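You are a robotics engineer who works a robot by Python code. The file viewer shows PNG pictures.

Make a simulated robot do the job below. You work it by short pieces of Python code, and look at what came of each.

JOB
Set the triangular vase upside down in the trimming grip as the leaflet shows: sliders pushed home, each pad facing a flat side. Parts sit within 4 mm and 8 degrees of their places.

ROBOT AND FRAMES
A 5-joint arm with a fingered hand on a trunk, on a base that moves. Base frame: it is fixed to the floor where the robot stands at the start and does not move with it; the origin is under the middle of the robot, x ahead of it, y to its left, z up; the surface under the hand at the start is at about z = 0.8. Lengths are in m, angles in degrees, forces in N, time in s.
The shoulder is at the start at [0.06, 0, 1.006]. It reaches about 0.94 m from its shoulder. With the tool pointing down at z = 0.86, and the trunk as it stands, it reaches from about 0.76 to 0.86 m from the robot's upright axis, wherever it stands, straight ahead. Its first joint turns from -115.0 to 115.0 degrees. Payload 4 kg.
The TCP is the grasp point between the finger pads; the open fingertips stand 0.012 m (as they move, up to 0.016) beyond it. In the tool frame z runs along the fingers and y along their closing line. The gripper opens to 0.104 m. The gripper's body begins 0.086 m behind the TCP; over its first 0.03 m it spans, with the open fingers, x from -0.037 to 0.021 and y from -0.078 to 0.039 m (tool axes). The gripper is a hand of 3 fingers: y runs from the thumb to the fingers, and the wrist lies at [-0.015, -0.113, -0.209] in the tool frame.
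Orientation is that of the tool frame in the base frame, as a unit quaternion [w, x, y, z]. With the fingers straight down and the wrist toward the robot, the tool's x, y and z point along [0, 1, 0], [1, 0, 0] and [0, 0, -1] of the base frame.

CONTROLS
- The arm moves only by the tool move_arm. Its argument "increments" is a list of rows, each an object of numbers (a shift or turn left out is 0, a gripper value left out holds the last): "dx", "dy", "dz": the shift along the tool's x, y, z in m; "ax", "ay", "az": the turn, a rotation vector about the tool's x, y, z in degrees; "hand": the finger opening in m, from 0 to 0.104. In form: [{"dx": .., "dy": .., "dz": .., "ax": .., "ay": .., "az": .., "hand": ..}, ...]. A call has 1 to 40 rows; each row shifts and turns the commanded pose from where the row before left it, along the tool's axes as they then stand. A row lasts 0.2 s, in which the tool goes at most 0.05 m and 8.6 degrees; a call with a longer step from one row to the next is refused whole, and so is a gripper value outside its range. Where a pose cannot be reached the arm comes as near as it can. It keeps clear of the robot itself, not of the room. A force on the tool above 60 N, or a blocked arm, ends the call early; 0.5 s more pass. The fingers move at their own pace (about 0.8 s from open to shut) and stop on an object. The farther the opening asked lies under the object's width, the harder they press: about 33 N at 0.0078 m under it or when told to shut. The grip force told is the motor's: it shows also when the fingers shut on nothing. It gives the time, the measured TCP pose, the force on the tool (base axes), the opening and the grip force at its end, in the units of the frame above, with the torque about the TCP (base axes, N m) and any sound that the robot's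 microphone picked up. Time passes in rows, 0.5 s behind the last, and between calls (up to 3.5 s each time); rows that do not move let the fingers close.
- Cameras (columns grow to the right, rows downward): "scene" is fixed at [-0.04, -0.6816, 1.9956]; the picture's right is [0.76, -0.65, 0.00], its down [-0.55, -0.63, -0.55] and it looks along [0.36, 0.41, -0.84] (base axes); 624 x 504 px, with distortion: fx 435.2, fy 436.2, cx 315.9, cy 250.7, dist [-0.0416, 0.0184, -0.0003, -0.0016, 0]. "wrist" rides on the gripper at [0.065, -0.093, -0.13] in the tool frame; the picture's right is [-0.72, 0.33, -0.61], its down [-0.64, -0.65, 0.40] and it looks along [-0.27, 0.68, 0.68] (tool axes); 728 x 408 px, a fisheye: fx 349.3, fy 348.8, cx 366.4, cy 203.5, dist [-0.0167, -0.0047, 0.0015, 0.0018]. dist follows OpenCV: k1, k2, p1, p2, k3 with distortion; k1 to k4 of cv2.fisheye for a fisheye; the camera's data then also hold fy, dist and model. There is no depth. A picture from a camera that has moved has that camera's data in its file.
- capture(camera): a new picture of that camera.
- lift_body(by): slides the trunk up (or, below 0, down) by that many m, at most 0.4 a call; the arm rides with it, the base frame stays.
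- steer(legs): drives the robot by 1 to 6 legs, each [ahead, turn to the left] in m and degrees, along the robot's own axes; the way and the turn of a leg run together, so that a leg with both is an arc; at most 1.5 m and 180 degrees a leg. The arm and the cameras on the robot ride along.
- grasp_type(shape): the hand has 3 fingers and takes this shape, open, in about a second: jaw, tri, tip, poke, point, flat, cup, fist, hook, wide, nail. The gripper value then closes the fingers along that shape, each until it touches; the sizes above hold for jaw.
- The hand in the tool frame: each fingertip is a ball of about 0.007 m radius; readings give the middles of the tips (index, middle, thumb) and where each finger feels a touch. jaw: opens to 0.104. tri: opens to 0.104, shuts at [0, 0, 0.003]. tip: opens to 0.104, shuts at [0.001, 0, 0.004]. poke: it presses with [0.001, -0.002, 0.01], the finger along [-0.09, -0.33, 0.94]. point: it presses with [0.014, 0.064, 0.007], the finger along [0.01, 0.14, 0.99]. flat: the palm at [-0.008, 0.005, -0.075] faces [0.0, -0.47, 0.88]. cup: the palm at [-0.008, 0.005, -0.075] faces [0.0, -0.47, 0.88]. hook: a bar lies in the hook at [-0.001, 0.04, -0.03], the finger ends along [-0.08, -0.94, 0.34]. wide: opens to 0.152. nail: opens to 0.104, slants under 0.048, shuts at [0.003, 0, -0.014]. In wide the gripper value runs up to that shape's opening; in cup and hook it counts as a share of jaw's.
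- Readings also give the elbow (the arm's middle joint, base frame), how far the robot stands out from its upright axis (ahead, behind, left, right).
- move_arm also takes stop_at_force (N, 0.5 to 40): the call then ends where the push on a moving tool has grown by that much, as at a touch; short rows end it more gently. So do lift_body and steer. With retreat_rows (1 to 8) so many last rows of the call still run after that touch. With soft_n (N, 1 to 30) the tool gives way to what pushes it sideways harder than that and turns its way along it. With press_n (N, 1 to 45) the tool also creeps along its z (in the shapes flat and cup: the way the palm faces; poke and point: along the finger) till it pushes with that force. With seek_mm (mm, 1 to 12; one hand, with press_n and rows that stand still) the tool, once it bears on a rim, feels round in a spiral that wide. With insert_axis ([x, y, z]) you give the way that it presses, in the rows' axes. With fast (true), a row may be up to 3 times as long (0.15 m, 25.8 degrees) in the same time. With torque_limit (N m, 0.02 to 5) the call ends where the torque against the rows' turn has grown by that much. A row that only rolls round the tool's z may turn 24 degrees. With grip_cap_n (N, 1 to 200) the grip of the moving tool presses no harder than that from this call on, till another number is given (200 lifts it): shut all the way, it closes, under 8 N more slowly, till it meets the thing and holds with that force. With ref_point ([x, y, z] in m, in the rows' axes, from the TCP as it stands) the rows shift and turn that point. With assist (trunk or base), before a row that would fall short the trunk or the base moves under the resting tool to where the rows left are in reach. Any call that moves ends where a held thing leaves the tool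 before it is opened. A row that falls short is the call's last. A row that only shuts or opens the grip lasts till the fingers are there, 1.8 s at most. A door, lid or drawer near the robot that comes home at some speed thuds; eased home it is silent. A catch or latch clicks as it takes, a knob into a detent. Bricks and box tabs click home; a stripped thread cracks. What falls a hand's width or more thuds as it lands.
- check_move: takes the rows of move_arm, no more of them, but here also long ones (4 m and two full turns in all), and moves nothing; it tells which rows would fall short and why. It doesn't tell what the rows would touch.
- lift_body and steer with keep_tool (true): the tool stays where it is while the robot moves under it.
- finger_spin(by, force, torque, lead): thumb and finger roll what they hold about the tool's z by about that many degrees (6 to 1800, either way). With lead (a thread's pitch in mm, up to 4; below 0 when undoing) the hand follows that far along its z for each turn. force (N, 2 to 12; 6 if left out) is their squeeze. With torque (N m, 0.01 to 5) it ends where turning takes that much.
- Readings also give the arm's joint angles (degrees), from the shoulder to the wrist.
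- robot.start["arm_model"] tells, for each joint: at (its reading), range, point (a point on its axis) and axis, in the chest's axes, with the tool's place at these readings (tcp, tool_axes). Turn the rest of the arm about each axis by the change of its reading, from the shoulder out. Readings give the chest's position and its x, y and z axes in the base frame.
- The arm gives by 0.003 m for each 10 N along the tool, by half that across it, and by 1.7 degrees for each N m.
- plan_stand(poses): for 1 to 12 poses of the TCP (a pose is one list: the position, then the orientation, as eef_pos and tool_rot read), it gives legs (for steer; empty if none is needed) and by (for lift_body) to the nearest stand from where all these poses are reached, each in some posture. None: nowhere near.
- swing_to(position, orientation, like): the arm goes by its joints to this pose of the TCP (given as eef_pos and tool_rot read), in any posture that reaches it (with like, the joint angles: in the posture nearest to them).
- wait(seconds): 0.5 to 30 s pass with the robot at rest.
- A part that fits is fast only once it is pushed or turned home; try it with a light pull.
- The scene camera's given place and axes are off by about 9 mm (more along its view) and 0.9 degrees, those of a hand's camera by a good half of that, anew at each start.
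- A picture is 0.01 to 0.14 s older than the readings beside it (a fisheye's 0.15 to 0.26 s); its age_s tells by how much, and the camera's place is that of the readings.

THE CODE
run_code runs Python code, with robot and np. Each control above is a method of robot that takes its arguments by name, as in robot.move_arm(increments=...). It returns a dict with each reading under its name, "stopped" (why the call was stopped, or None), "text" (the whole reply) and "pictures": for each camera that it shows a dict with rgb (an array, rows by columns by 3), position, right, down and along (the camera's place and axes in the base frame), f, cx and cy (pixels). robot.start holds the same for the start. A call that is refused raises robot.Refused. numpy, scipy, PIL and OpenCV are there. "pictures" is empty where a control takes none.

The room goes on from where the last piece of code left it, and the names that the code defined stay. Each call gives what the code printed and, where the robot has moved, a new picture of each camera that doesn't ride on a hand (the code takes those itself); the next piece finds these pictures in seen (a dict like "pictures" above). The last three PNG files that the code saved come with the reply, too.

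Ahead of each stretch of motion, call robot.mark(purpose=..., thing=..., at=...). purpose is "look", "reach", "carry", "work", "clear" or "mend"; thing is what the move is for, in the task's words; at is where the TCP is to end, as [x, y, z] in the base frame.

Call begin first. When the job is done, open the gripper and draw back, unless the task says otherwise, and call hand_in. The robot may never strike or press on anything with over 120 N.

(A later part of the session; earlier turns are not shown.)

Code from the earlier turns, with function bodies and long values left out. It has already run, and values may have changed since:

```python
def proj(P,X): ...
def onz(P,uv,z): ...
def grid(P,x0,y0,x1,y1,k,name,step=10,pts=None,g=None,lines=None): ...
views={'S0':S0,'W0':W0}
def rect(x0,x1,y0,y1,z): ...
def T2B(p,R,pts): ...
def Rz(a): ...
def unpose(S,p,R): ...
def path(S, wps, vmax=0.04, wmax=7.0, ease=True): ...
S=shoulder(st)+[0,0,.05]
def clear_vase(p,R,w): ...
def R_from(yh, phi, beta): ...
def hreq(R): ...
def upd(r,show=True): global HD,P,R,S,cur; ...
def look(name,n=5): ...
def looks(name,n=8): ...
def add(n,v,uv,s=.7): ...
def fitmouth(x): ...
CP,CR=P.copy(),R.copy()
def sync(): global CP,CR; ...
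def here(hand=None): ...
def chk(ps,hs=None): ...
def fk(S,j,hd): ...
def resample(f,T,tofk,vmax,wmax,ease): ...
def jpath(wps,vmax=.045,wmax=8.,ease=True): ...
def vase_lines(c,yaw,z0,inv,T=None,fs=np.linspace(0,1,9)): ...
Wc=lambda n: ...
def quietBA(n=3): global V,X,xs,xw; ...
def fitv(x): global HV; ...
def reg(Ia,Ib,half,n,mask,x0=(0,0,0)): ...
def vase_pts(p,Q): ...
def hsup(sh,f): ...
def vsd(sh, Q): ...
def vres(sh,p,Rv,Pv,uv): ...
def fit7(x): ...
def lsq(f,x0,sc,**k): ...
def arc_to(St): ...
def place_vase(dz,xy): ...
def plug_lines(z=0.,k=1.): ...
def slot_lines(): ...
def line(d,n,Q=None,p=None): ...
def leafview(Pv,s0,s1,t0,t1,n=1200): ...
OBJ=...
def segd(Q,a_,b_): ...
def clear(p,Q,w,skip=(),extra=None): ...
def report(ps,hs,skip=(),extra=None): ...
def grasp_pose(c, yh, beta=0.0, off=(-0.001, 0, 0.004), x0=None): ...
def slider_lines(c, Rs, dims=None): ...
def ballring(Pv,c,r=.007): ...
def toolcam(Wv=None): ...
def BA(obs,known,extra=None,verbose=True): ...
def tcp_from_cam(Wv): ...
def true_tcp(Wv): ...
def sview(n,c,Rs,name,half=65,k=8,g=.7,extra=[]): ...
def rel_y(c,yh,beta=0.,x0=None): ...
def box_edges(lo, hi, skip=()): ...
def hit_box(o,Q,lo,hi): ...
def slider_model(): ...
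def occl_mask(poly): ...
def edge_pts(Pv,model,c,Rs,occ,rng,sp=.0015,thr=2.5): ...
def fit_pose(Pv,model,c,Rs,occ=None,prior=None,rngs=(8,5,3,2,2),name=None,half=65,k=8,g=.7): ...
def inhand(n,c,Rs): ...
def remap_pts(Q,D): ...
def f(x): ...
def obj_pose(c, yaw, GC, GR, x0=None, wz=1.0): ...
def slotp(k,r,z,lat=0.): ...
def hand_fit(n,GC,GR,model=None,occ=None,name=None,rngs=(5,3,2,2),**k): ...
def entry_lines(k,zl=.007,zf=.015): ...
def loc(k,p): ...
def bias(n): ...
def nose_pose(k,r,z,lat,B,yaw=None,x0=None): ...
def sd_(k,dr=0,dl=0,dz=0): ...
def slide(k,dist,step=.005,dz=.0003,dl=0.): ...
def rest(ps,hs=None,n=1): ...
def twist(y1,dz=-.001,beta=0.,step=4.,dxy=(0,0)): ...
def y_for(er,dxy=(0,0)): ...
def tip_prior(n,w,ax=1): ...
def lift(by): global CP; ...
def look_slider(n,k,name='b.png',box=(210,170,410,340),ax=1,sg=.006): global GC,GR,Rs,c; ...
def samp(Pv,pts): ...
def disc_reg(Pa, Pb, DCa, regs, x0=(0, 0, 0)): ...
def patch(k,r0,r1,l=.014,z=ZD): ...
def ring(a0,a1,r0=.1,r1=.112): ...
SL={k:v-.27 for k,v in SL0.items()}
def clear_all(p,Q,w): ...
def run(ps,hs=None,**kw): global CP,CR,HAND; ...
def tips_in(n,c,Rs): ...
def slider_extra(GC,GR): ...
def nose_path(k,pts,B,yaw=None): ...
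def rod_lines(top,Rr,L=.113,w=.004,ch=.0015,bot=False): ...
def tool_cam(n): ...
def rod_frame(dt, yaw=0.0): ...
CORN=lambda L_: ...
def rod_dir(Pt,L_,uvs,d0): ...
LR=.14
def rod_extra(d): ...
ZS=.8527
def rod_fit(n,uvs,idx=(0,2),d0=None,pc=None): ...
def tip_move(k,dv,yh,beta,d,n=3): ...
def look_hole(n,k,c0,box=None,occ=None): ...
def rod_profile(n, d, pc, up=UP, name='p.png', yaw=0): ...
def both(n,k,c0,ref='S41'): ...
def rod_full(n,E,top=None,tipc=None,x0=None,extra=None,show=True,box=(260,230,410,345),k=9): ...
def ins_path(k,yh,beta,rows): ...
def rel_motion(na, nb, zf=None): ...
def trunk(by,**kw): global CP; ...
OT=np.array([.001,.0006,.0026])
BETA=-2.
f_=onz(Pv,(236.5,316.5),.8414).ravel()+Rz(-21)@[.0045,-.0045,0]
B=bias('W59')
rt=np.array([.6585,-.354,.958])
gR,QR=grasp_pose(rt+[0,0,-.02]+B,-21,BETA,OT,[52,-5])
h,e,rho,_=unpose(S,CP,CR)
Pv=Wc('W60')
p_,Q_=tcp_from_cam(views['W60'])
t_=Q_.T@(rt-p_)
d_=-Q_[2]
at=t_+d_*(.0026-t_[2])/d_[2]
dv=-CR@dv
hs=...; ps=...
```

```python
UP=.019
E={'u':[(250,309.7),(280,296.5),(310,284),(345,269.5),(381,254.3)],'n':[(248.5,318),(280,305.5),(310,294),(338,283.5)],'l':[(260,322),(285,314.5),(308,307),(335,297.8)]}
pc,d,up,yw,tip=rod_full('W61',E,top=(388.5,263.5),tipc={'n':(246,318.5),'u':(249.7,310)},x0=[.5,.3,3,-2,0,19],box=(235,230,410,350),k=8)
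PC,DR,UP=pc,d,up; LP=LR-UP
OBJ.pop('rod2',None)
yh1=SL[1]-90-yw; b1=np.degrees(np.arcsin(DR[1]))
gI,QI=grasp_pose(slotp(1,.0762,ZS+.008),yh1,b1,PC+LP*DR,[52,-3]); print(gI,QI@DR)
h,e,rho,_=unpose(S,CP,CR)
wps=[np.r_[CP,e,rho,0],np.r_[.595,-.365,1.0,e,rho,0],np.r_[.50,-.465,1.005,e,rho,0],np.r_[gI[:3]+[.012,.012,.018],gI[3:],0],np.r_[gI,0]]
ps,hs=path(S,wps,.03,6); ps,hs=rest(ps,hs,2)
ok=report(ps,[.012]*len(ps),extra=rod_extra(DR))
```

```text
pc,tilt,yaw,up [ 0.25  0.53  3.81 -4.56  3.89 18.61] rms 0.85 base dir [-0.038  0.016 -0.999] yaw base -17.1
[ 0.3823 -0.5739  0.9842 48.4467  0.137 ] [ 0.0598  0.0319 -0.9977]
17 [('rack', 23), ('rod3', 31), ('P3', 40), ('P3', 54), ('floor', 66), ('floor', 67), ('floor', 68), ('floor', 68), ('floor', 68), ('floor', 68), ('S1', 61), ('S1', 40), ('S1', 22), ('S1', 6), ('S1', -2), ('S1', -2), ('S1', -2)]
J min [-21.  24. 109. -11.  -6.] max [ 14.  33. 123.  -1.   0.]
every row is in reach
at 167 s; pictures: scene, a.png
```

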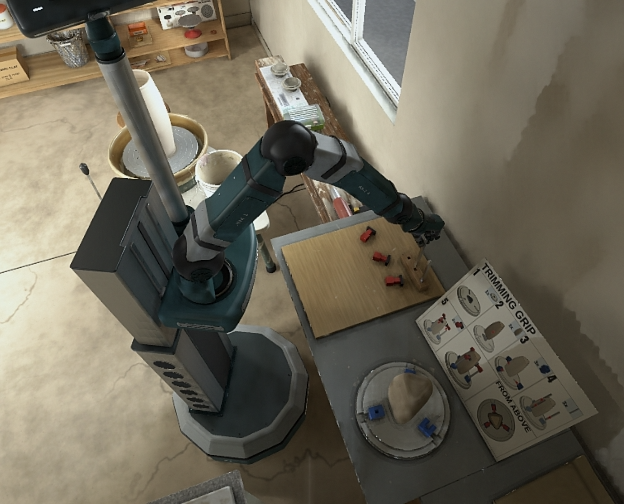

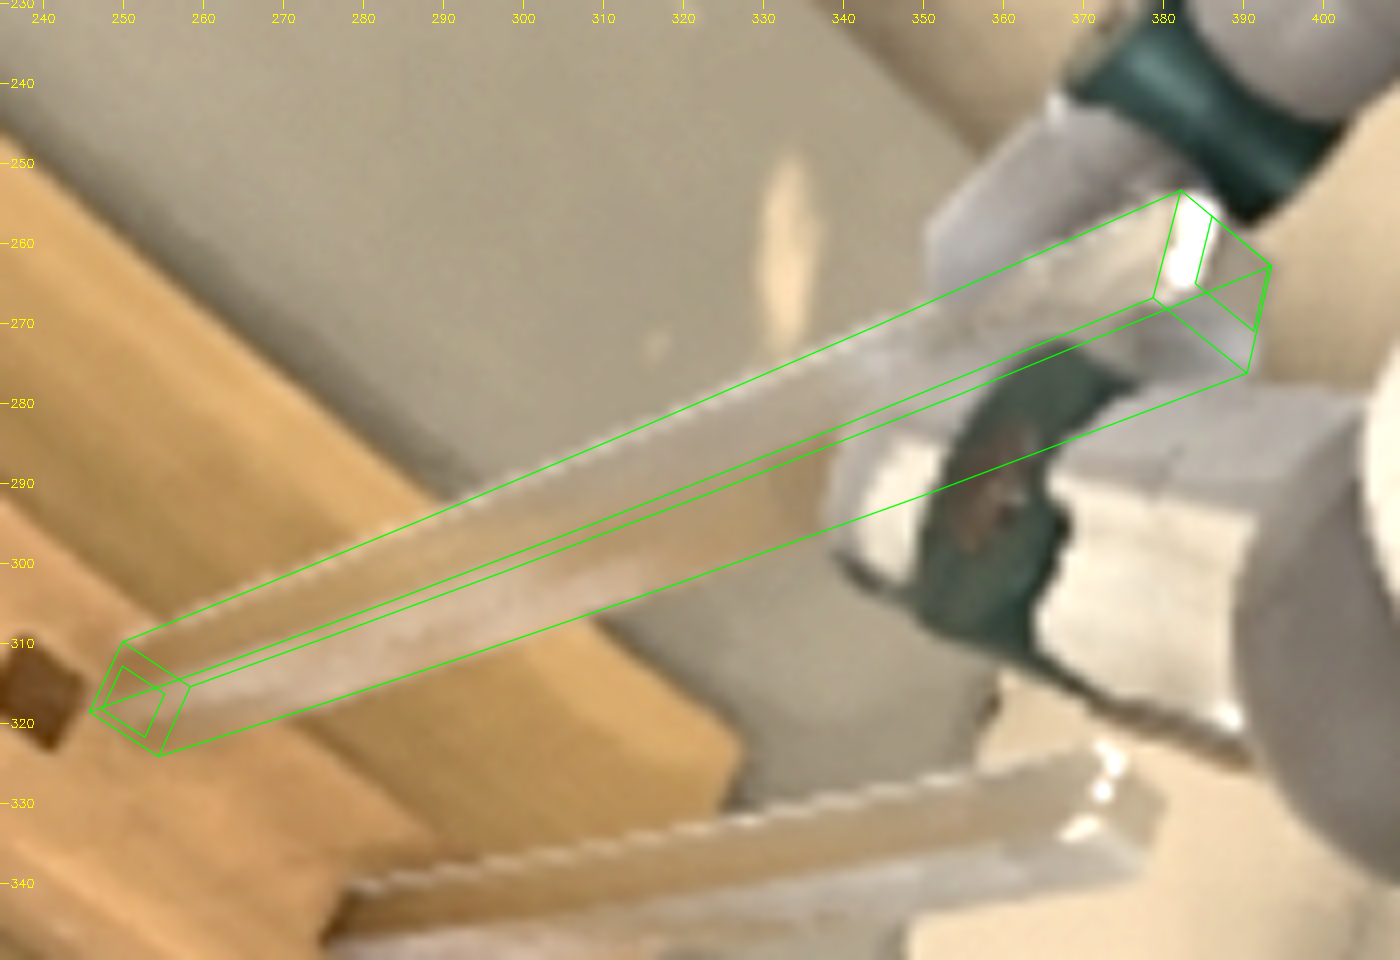

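```python
yh1=SL[1]-90-2.8
gI,QI=grasp_pose(slotp(1,.0762,ZS+.008),yh1,b1,PC+LP*DR,[52,-3]); print(gI,QI@DR)
wps=[np.r_[CP,e,rho,0],np.r_[.595,-.365,1.0,e,rho,0],np.r_[.50,-.465,1.005,e,rho,0],np.r_[gI[:3]+[.012,.012,.016],gI[3:],0],np.r_[gI,0]]
ps,hs=path(S,wps,.03,6); ps,hs=rest(ps,hs,3)
r=run(ps,None)
def look_tip(n,k,c0):
    c=look_hole(n,k,c0); Pv=Wc(n)
    u=proj(Pv,c[None])[0].astype(int); grid(Pv,u[0]-25,u[1]-25,u[0]+35,u[1]+25,20,'b.png',g=.8,step=5,pts=T2B(c,Rz(SL[k]),rect(-.00445,.00445,-.00445,.00445,0)))
    v=loc(k,Pv['position'])[0]-loc(k,c)[0]; print('camera slope',v[:2]/v[2]); return c
c=look_tip('W62',1,slotp(1,.0762,ZS))
grid(tool_cam('W62'),210,230,410,360,7,'a.png',g=.8,lines=rod_lines(PC-UP*DR,rod_frame(DR,yw),LR,bot=True))
```

```text
[ 0.3837 -0.5733  0.9843 48.4427 -0.9301] [ 0.0484  0.027  -0.9985]
t 171.0 stop None P [ 0.383  -0.5732  0.9857] herho [-61.7  48.4  -0.8  -0.1] S [ 0.1171 -0.1087  1.1918] base [0.0778, -0.0647, -47.6]
  F [-0.2, -0.4, -0.9] T [0.06, 0.0, 0.0] gap 0.0096 grip 20.1 J [14.3, 28.5, 0.0, 121.2, 0.0, -11.3, -0.9]
  | mean force: [0.11, -0.16, -0.56]
  | touch: [[0.0018, 0.004, 0.0017], -, [0.0007, -0.0036, 0.0024]]
  | joints allow a turn about the tool's z of: [0.0, 0.0]
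  off aim mm [-0.7  0.1  1.4] deg [-0.01 -0.04 -0.15]
fit n 95 rms 0.22 c [ 0.3909 -0.5686  0.8527] yaw,pitch,roll [32.03  0.    0.  ]
hole [[0.0779 0.0013 0.8527]]
camera slope [0.2587 0.3927]
at 171 s; pictures: scene, f.png, b.png, a.png
```

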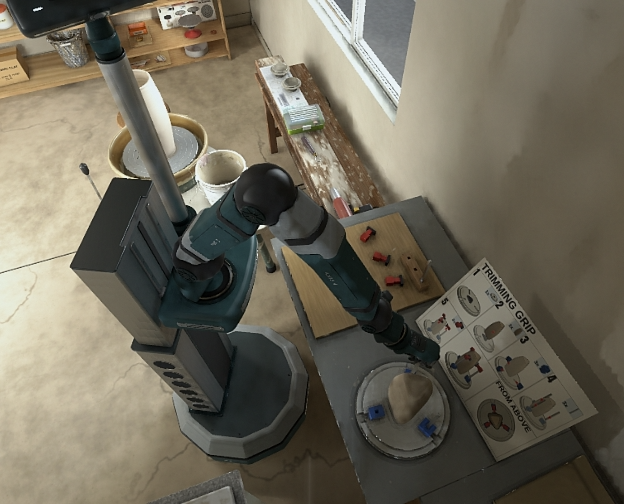

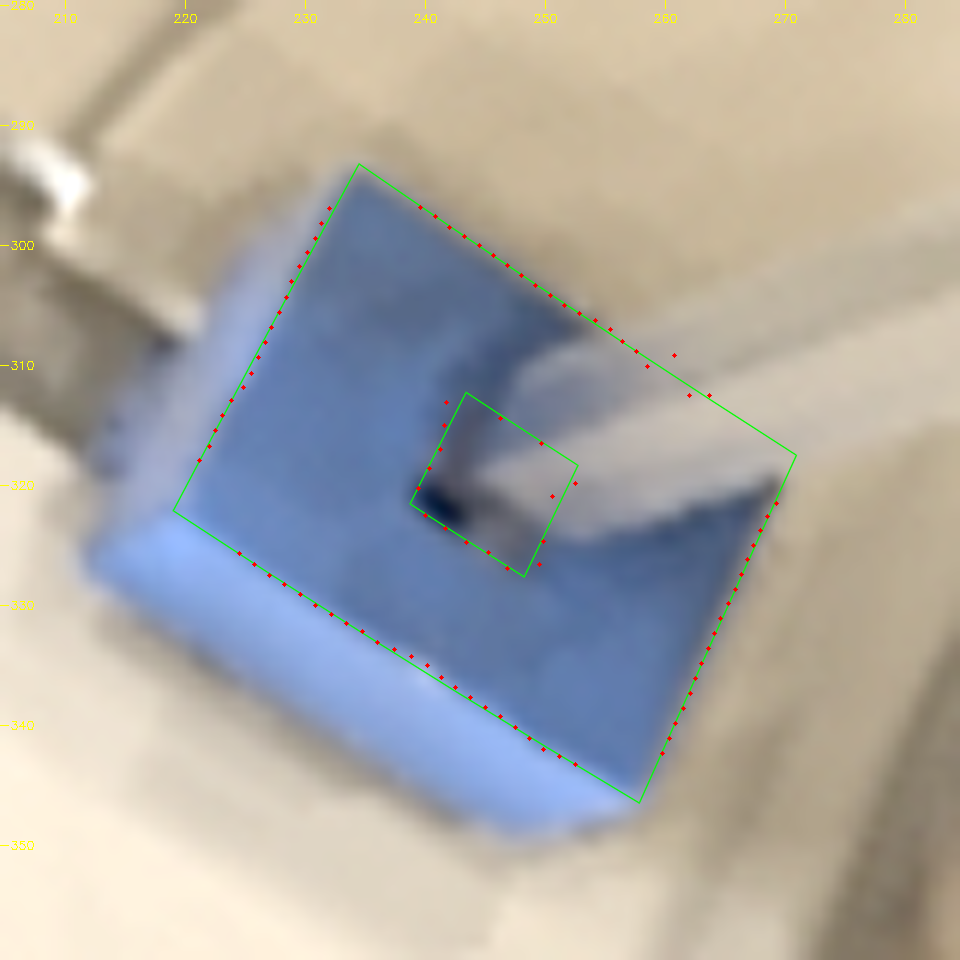

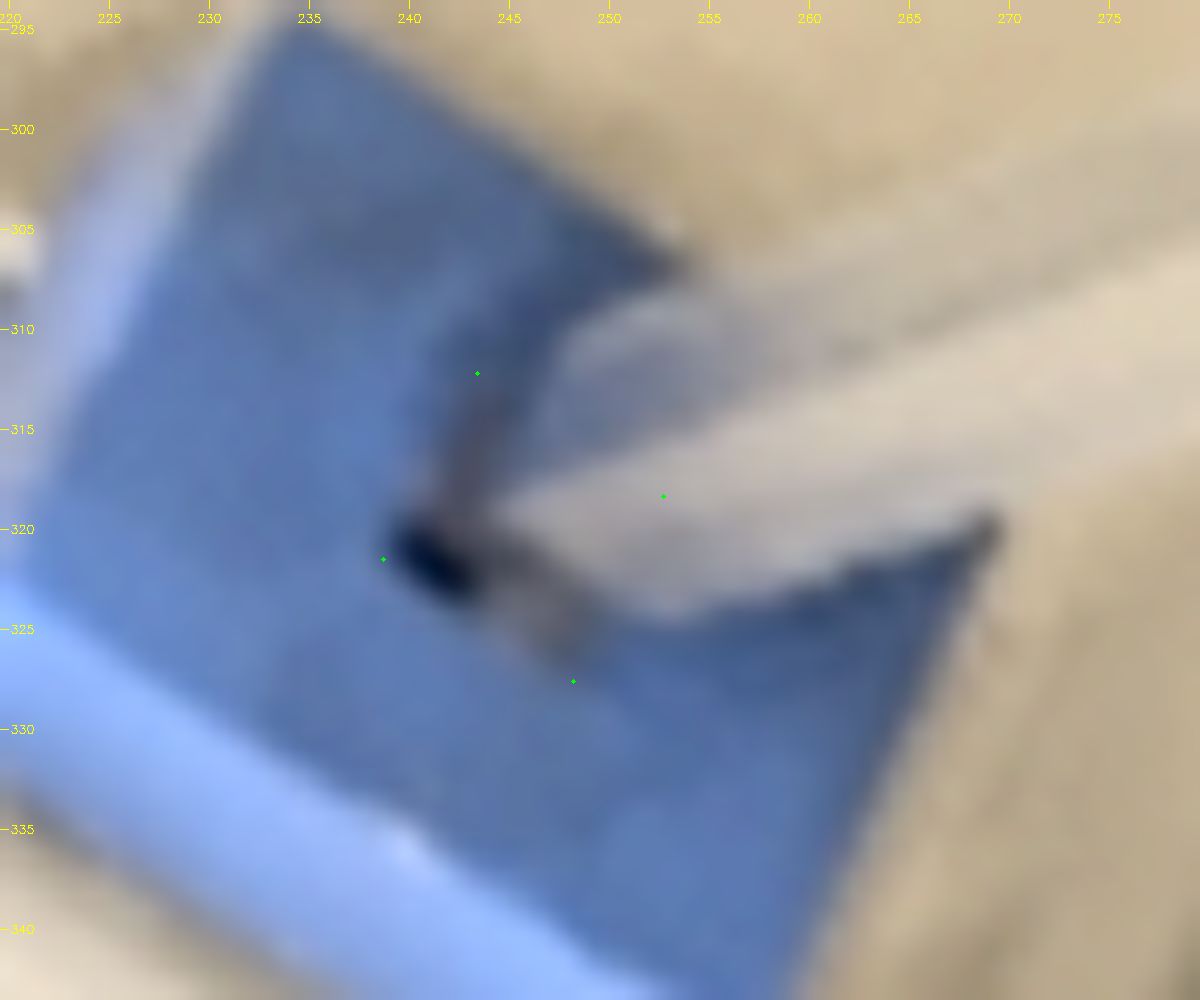

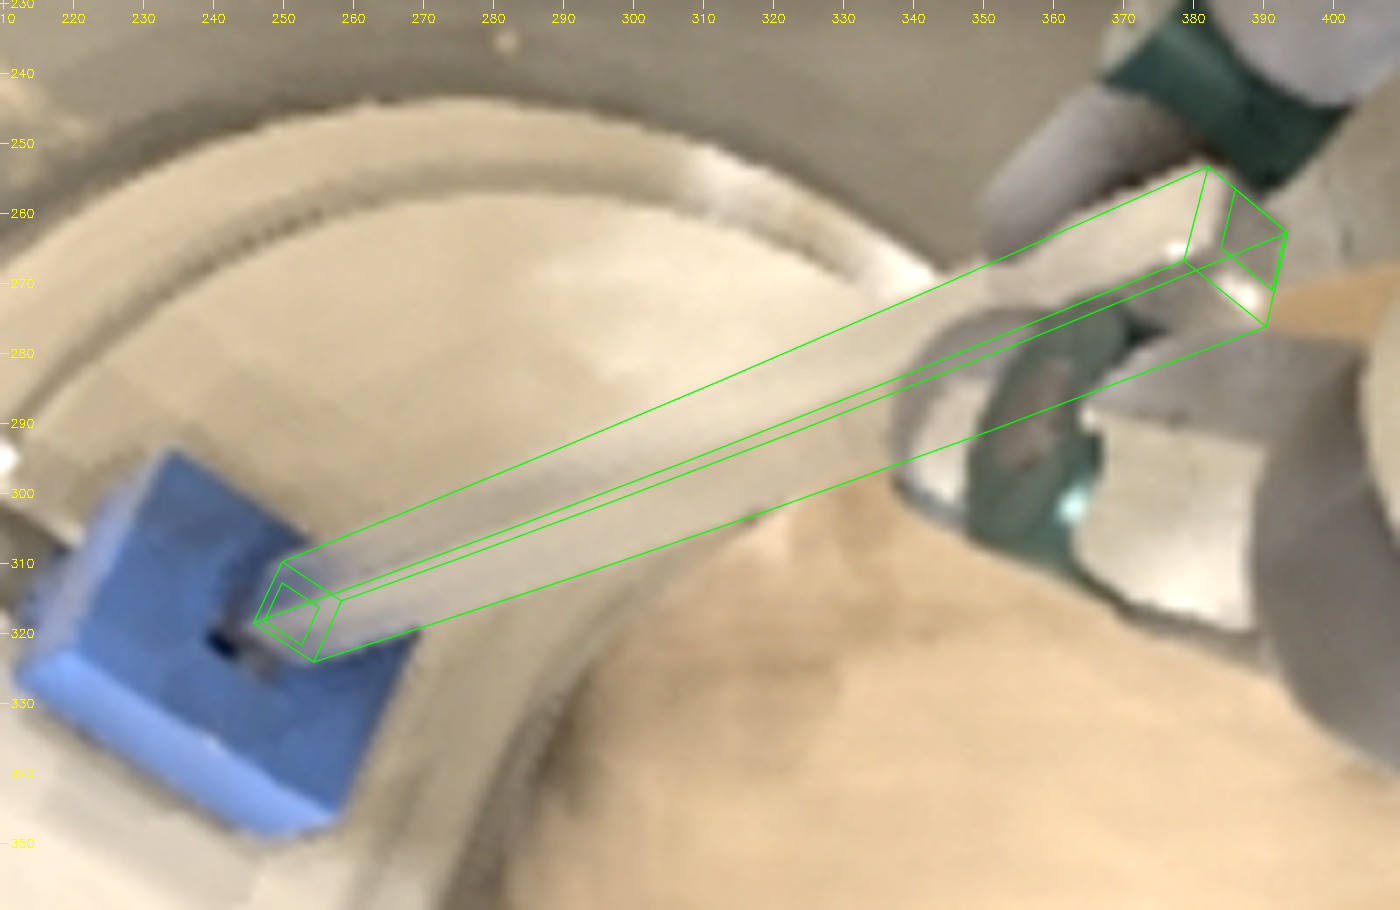

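```python
def tip_off(n,k,c,tc,bz=.0012):
    global DR
    DR,tip=rod_fit(n,[tc[k_] for k_ in 'nul' if k_ in tc],idx=[i for i,k_ in enumerate('nul') if k_ in tc])
    Pv=Wc(n); v=Pv['position']-tip; tip=tip-v/v[2]*bz; dv=(loc(k,tip)-loc(k,c))[0]; print('tip-hole (r,lat,h) mm',(dv*1e3).round(2)); return dv
dv=tip_off('W62',1,c,{'n':(243.6,319.3),'u':(248,310.3),'l':(252.3,324.7)})
ps=tip_move(1,(-dv[0],-dv[1],-(dv[2]-.0018)),yh1,b1,DR,4); ps,hs=rest(ps,None,3)
r=run(ps,None)
c=look_tip('W63',1,c)
```

```text
dir tool deg [ 4.28 -5.29] res [ 0.  -0.5  0.3  0.2 -0.3  0.3] base dir [ 0.052  0.043 -0.998]
tip-hole (r,lat,h) mm [0.34 0.37 8.31]
t 172.5 stop None P [ 0.3836 -0.5733  0.9788] herho [-61.7  48.4  -0.8  -0.1] S [ 0.1171 -0.1087  1.1918] base [0.0778, -0.0647, -47.6]
  F [-0.5, -0.5, -1.2] T [-0.02, 0.02, -0.01] gap 0.0096 grip 19.7 J [14.3, 29.5, 0.0, 121.2, 0.0, -12.3, -0.9]
  | mean force: [0.15, 0.3, -1.21]
  | touch: [[0.0016, 0.0038, 0.0016], -, [0.0011, -0.0049, 0.0019]]
  | joints allow a turn about the tool's z of: [0.0, 0.0]
  off aim mm [-0.   0.5  1.1] deg [-0.01 -0.05 -0.15]
fit n 96 rms 0.28 c [ 0.3901 -0.5676  0.8527] yaw,pitch,roll [31.99 -0.    0.01]
hole [[0.0778 0.0026 0.8527]]
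camera slope [0.2681 0.4003]
at 173 s; pictures: scene, f.png, b.png
```

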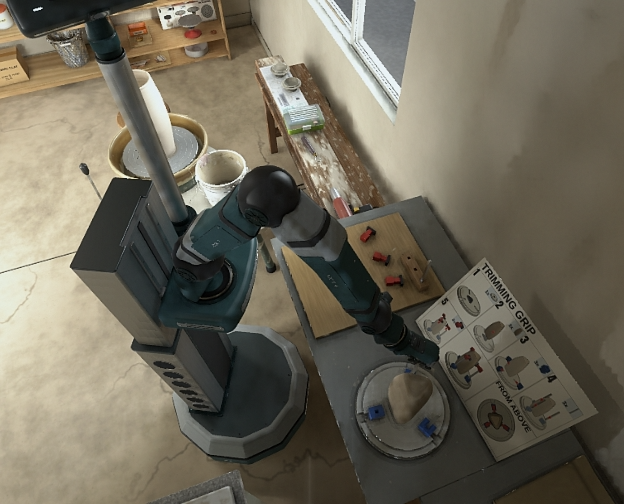

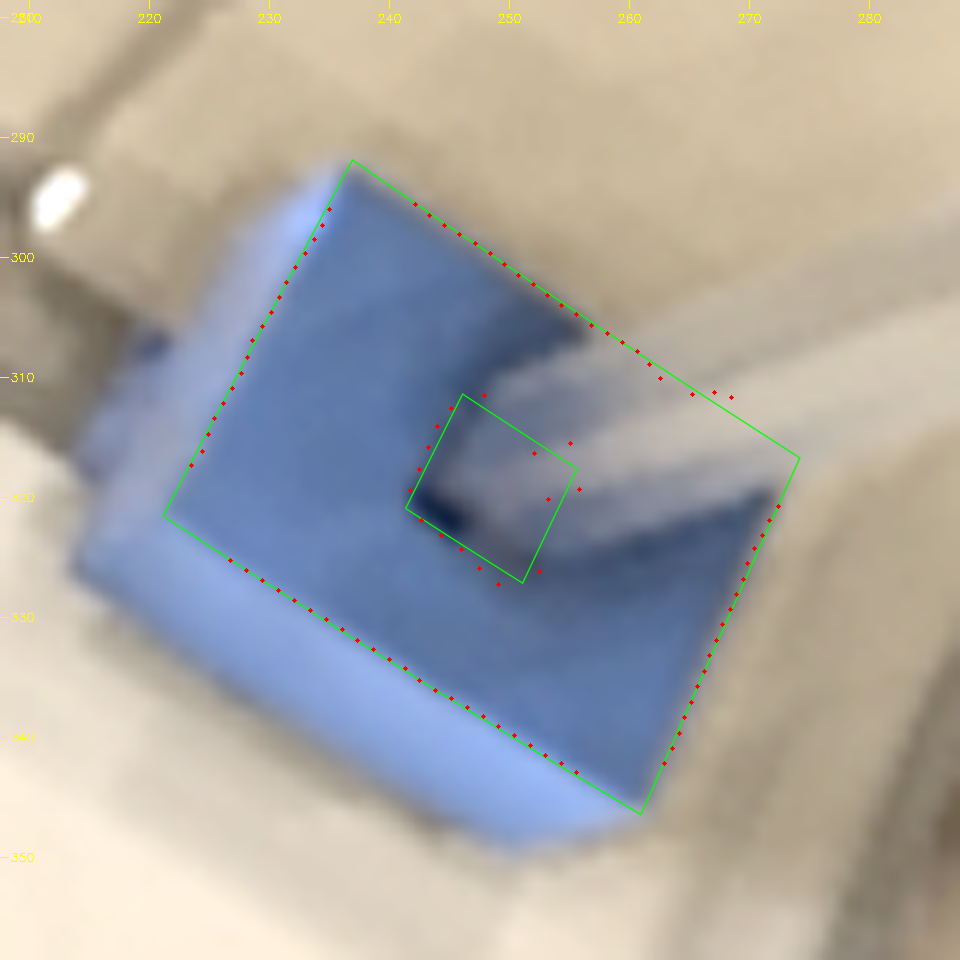

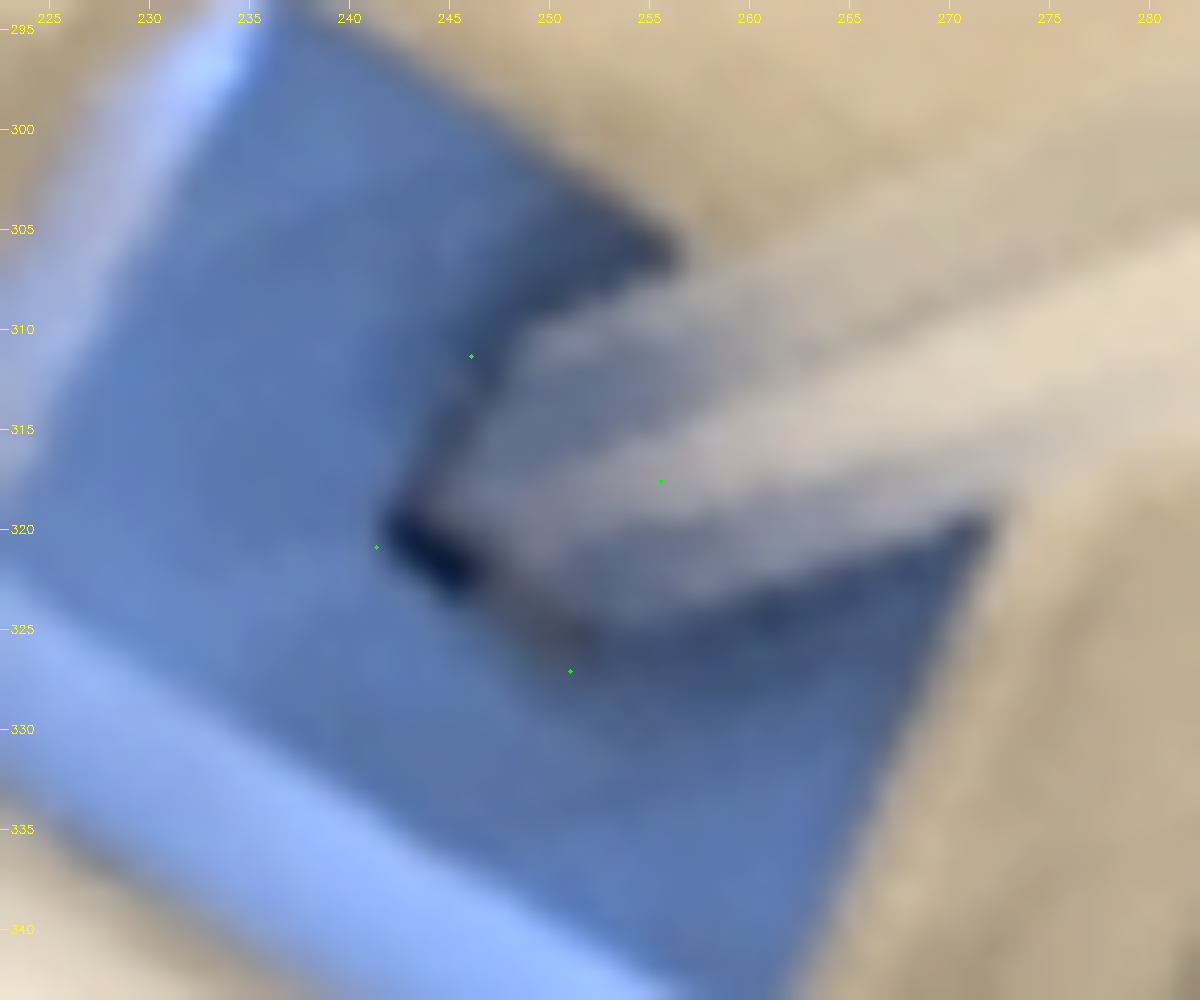

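```python
dv=tip_off('W63',1,c,{'n':(244,319.4),'u':(248.4,310.3),'l':(252.8,324.9)})
```

```text
dir tool deg [ 4.12 -5.22] res [ 0.1 -0.5  0.3  0.3 -0.4  0.2] base dir [ 0.049  0.039 -0.998]
tip-hole (r,lat,h) mm [-0.19 -0.9   0.95]
at 173 s; pictures: none, as the robot has not moved
```

```python
ps=tip_move(1,(0,.0006,-.0003),yh1,b1,DR,1); ps,hs=rest(ps,None,2)
r=run(ps,None)
c=look_tip('W64',1,c)
```

```text
t 173.2 stop None P [ 0.3832 -0.5743  0.9781] herho [-61.8  48.4  -0.8  -0. ] S [ 0.1171 -0.1087  1.1918] base [0.0778, -0.0647, -47.6]
  F [0.0, 0.8, -1.0] T [-0.05, 0.0, 0.01] gap 0.0096 grip 19.7 J [14.3, 29.6, 0.0, 121.2, 0.0, -12.3, -0.9]
  | mean force: [-0.04, -0.3, -0.24]
  | touch: [[0.0025, 0.004, 0.0019], -, [0.001, -0.0047, 0.0023]]
  | joints allow a turn about the tool's z of: [0.0, 0.0]
  off aim mm [-0.1 -1.   0.7] deg [-0.   -0.06 -0.15]
fit n 90 rms 0.30 c [ 0.3909 -0.5681  0.8527] yaw,pitch,roll [32.01  0.    0.01]
hole [[0.0782 0.0016 0.8527]]
camera slope [0.2683 0.3995]
at 173 s; pictures: scene, f.png, b.png
```

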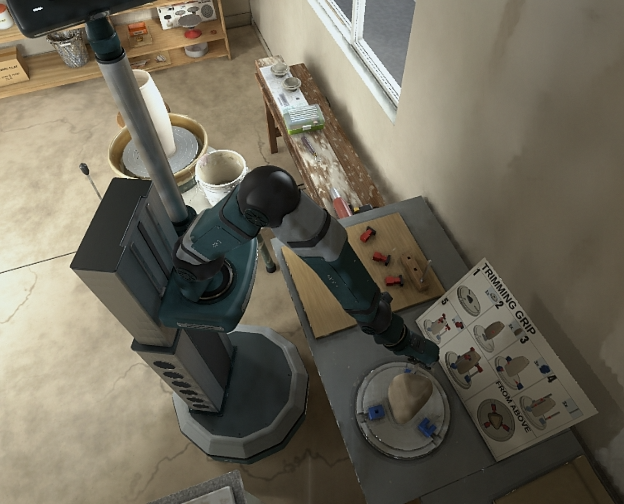

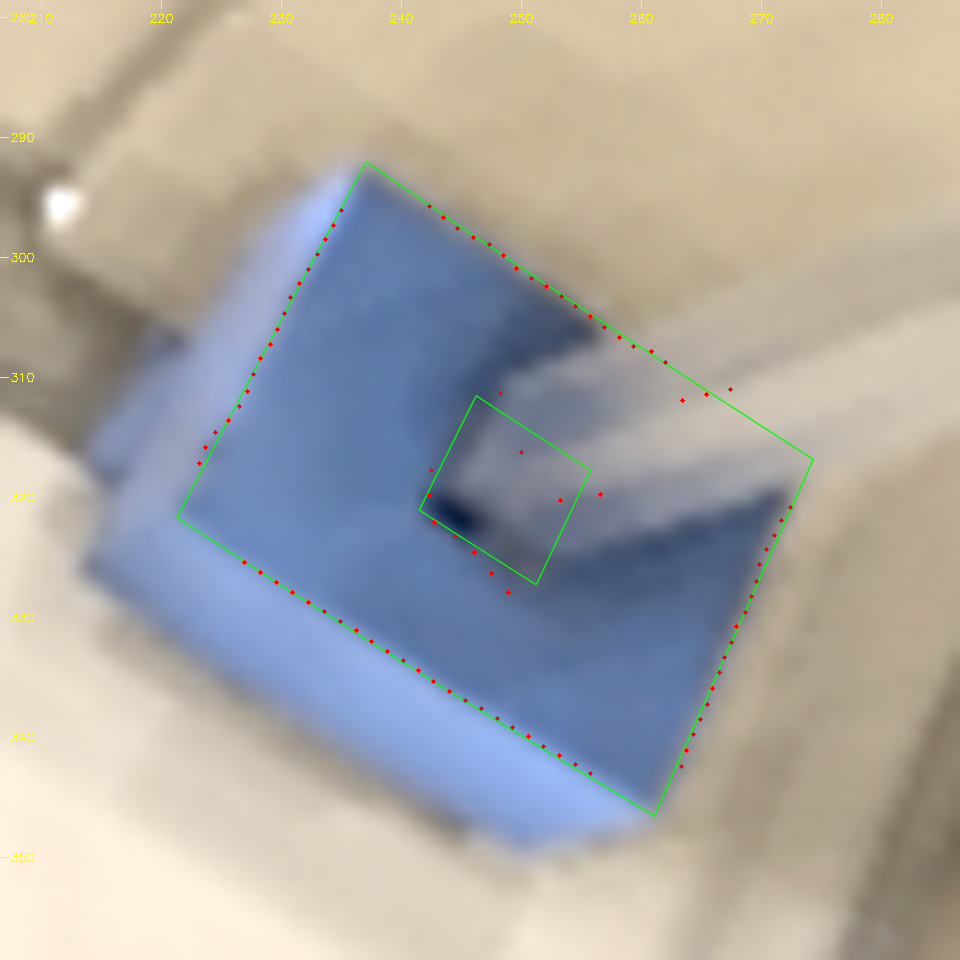

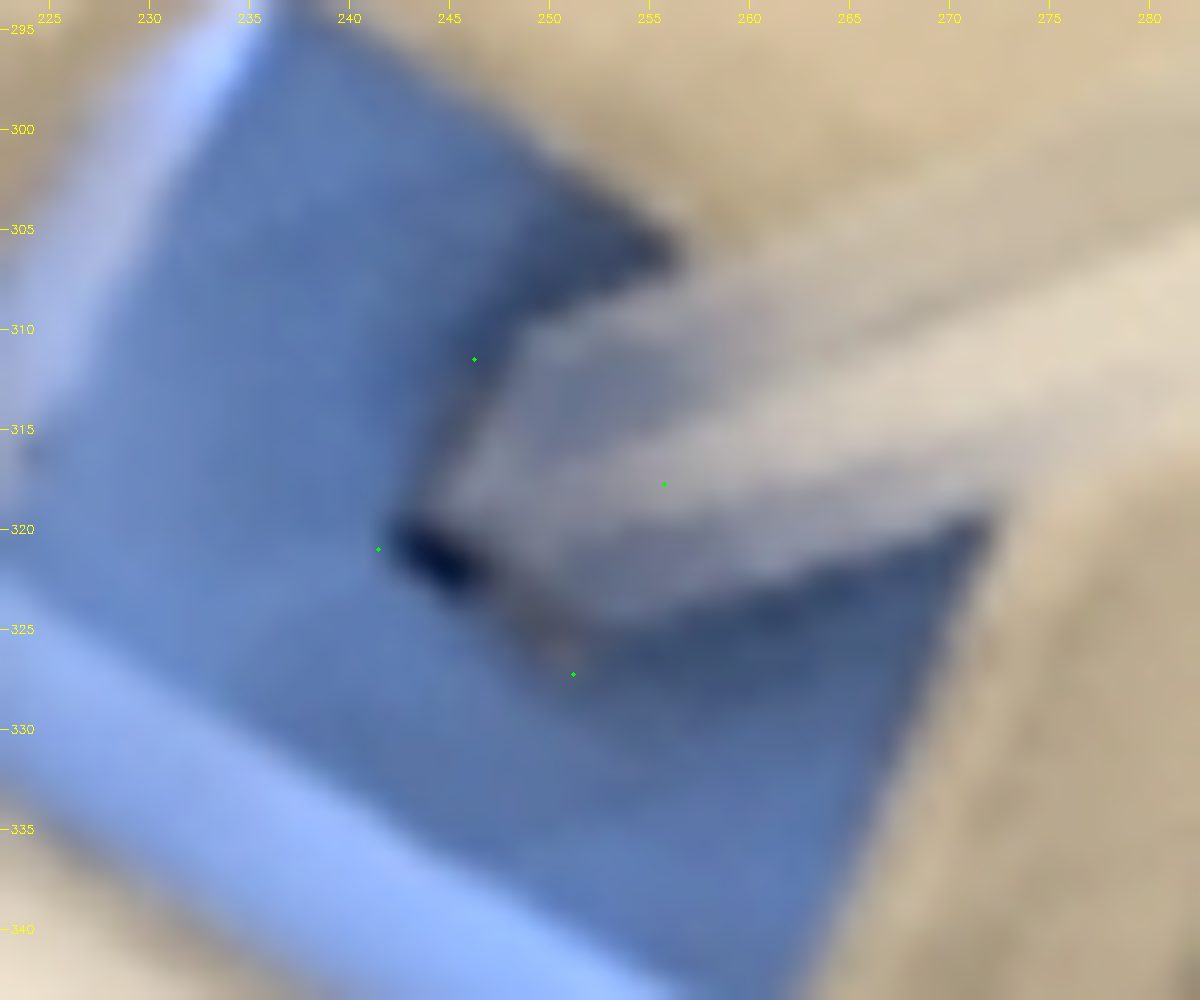

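```python
c64=c.copy(); u64=proj(Wc('W64'),c[None])[0]
ps=tip_move(1,(0,.0007,0),yh1,b1,DR,1); ps,hs=rest(ps,None,2)
r=run(ps,None)
c=look_tip('W65',1,c); print('hole px shift',proj(Wc('W65'),c[None])[0]-u64)
dv=tip_off('W65',1,c,{'n':(244,319.4),'u':(248.4,310.3),'l':(252.8,324.9)})
```

```text
t 173.9 stop None P [ 0.3832 -0.5743  0.9781] herho [-61.8  48.4  -0.8  -0. ] S [ 0.1171 -0.1087  1.1918] base [0.0778, -0.0647, -47.6]
  F [-0.5, 0.0, -0.5] T [0.01, 0.0, 0.01] gap 0.0096 grip 19.9 J [14.3, 29.6, 0.0, 121.2, 0.0, -12.3, -0.9]
  | mean force: [-0.39, -0.4, -0.49]
  | touch: [[0.0019, 0.004, 0.0016], -, [0.0006, -0.0043, 0.0012]]
  | joints allow a turn about the tool's z of: [0.0, 0.0]
  off aim mm [ 0.3 -1.6  0.7] deg [-0.   -0.06 -0.15]
fit n 93 rms 0.27 c [ 0.391  -0.5682  0.8527] yaw,pitch,roll [32.08  0.    0.01]
hole [[0.0781 0.0015 0.8527]]
camera slope [0.2686 0.4   ]
hole px shift [ 0.1401 -0.0926]
dir tool deg [ 4.12 -5.22] res [ 0.1 -0.5  0.3  0.3 -0.4  0.2] base dir [ 0.049  0.04  -0.998]
tip-hole (r,lat,h) mm [ 0.05 -0.75  1.07]
at 174 s; pictures: scene, f.png, b.png
```

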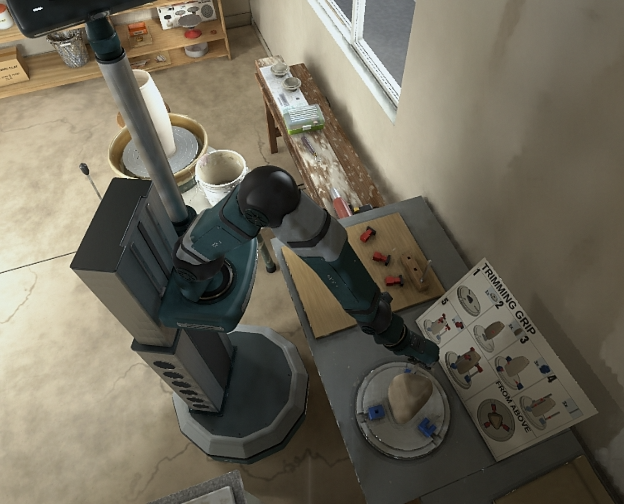

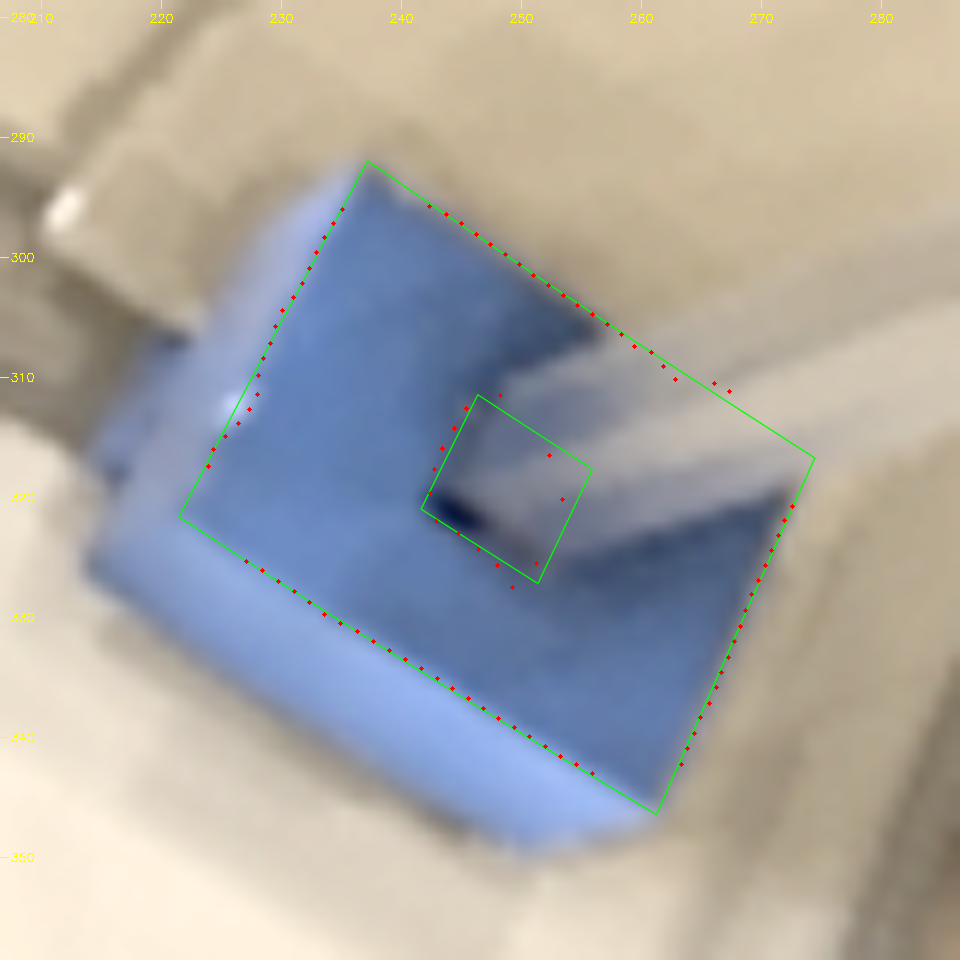

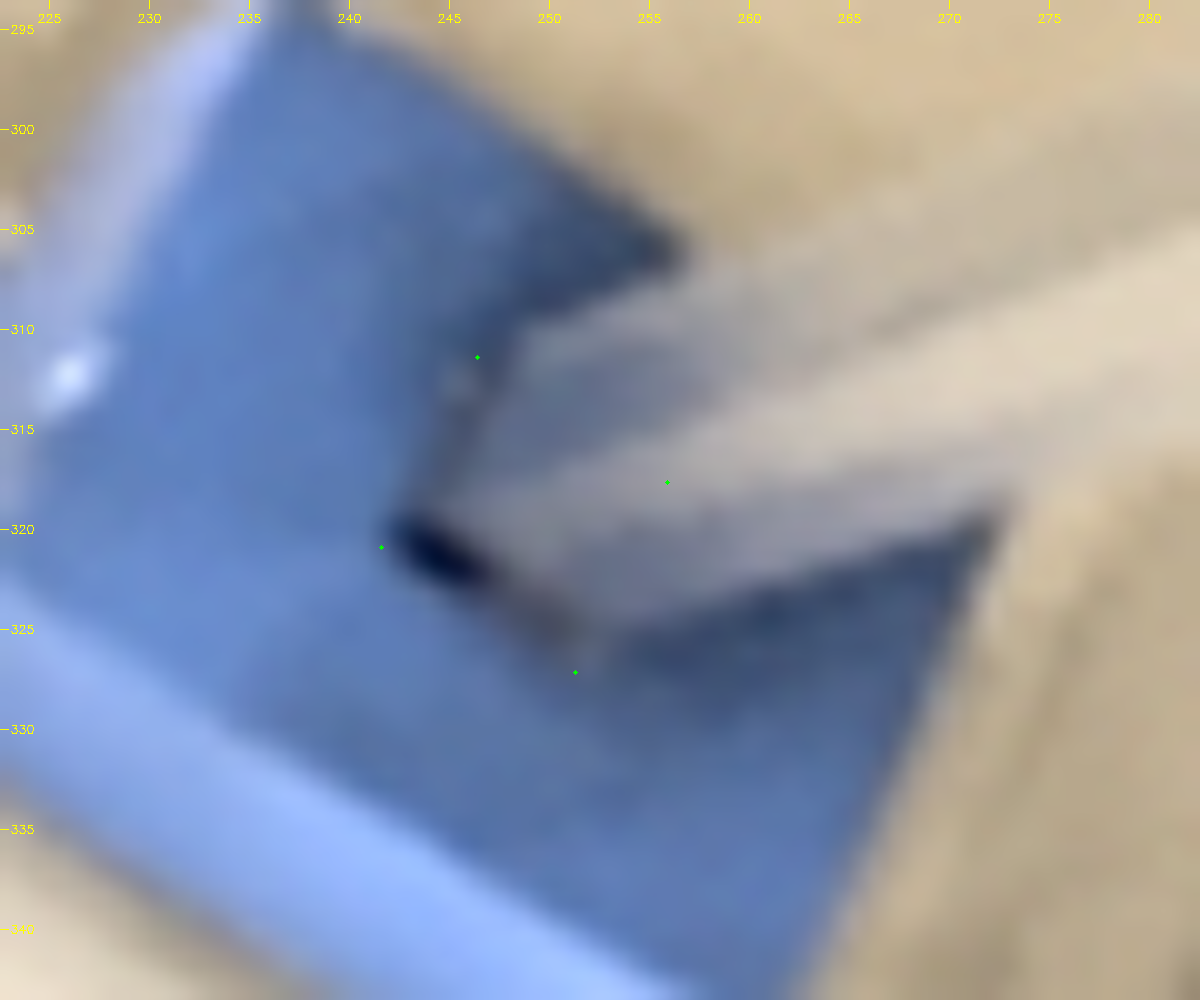

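```python
robot.mark(purpose='work',thing='second rod',at=[float(v) for v in slotp(1,.0765,.958)])
r=trunk(-.007,stop_at_force=2)
c=look_tip('W66',1,c)
grid(tool_cam('W66'),210,230,410,360,7,'a.png',g=.8)
```

```text
t 175.1 stop None P [ 0.3818 -0.5724  0.9715] herho [-62.   48.4  -1.    0.1] S [ 0.1179 -0.1072  1.1853] base [0.0778, -0.0647, -47.6]
  F [-0.8, 0.8, -0.5] T [-0.02, 0.04, 0.01] gap 0.0096 grip 19.9 J [14.3, 29.5, 0.0, 121.3, 0.0, -12.3, -0.9]
  | touch: [[0.0014, 0.0036, 0.0021], -, [0.0011, -0.0039, 0.0023]]
trunk moved -0.0065
  vs tracked [-1.1  0.3  1.1]
fit n 95 rms 0.34 c [ 0.3881 -0.5687  0.8527] yaw,pitch,roll [32.12  0.    0.01]
hole [[0.0755 0.0027 0.8527]]
camera slope [0.2764 0.4136]
at 175 s; pictures: scene, f.png, b.png, a.png
```

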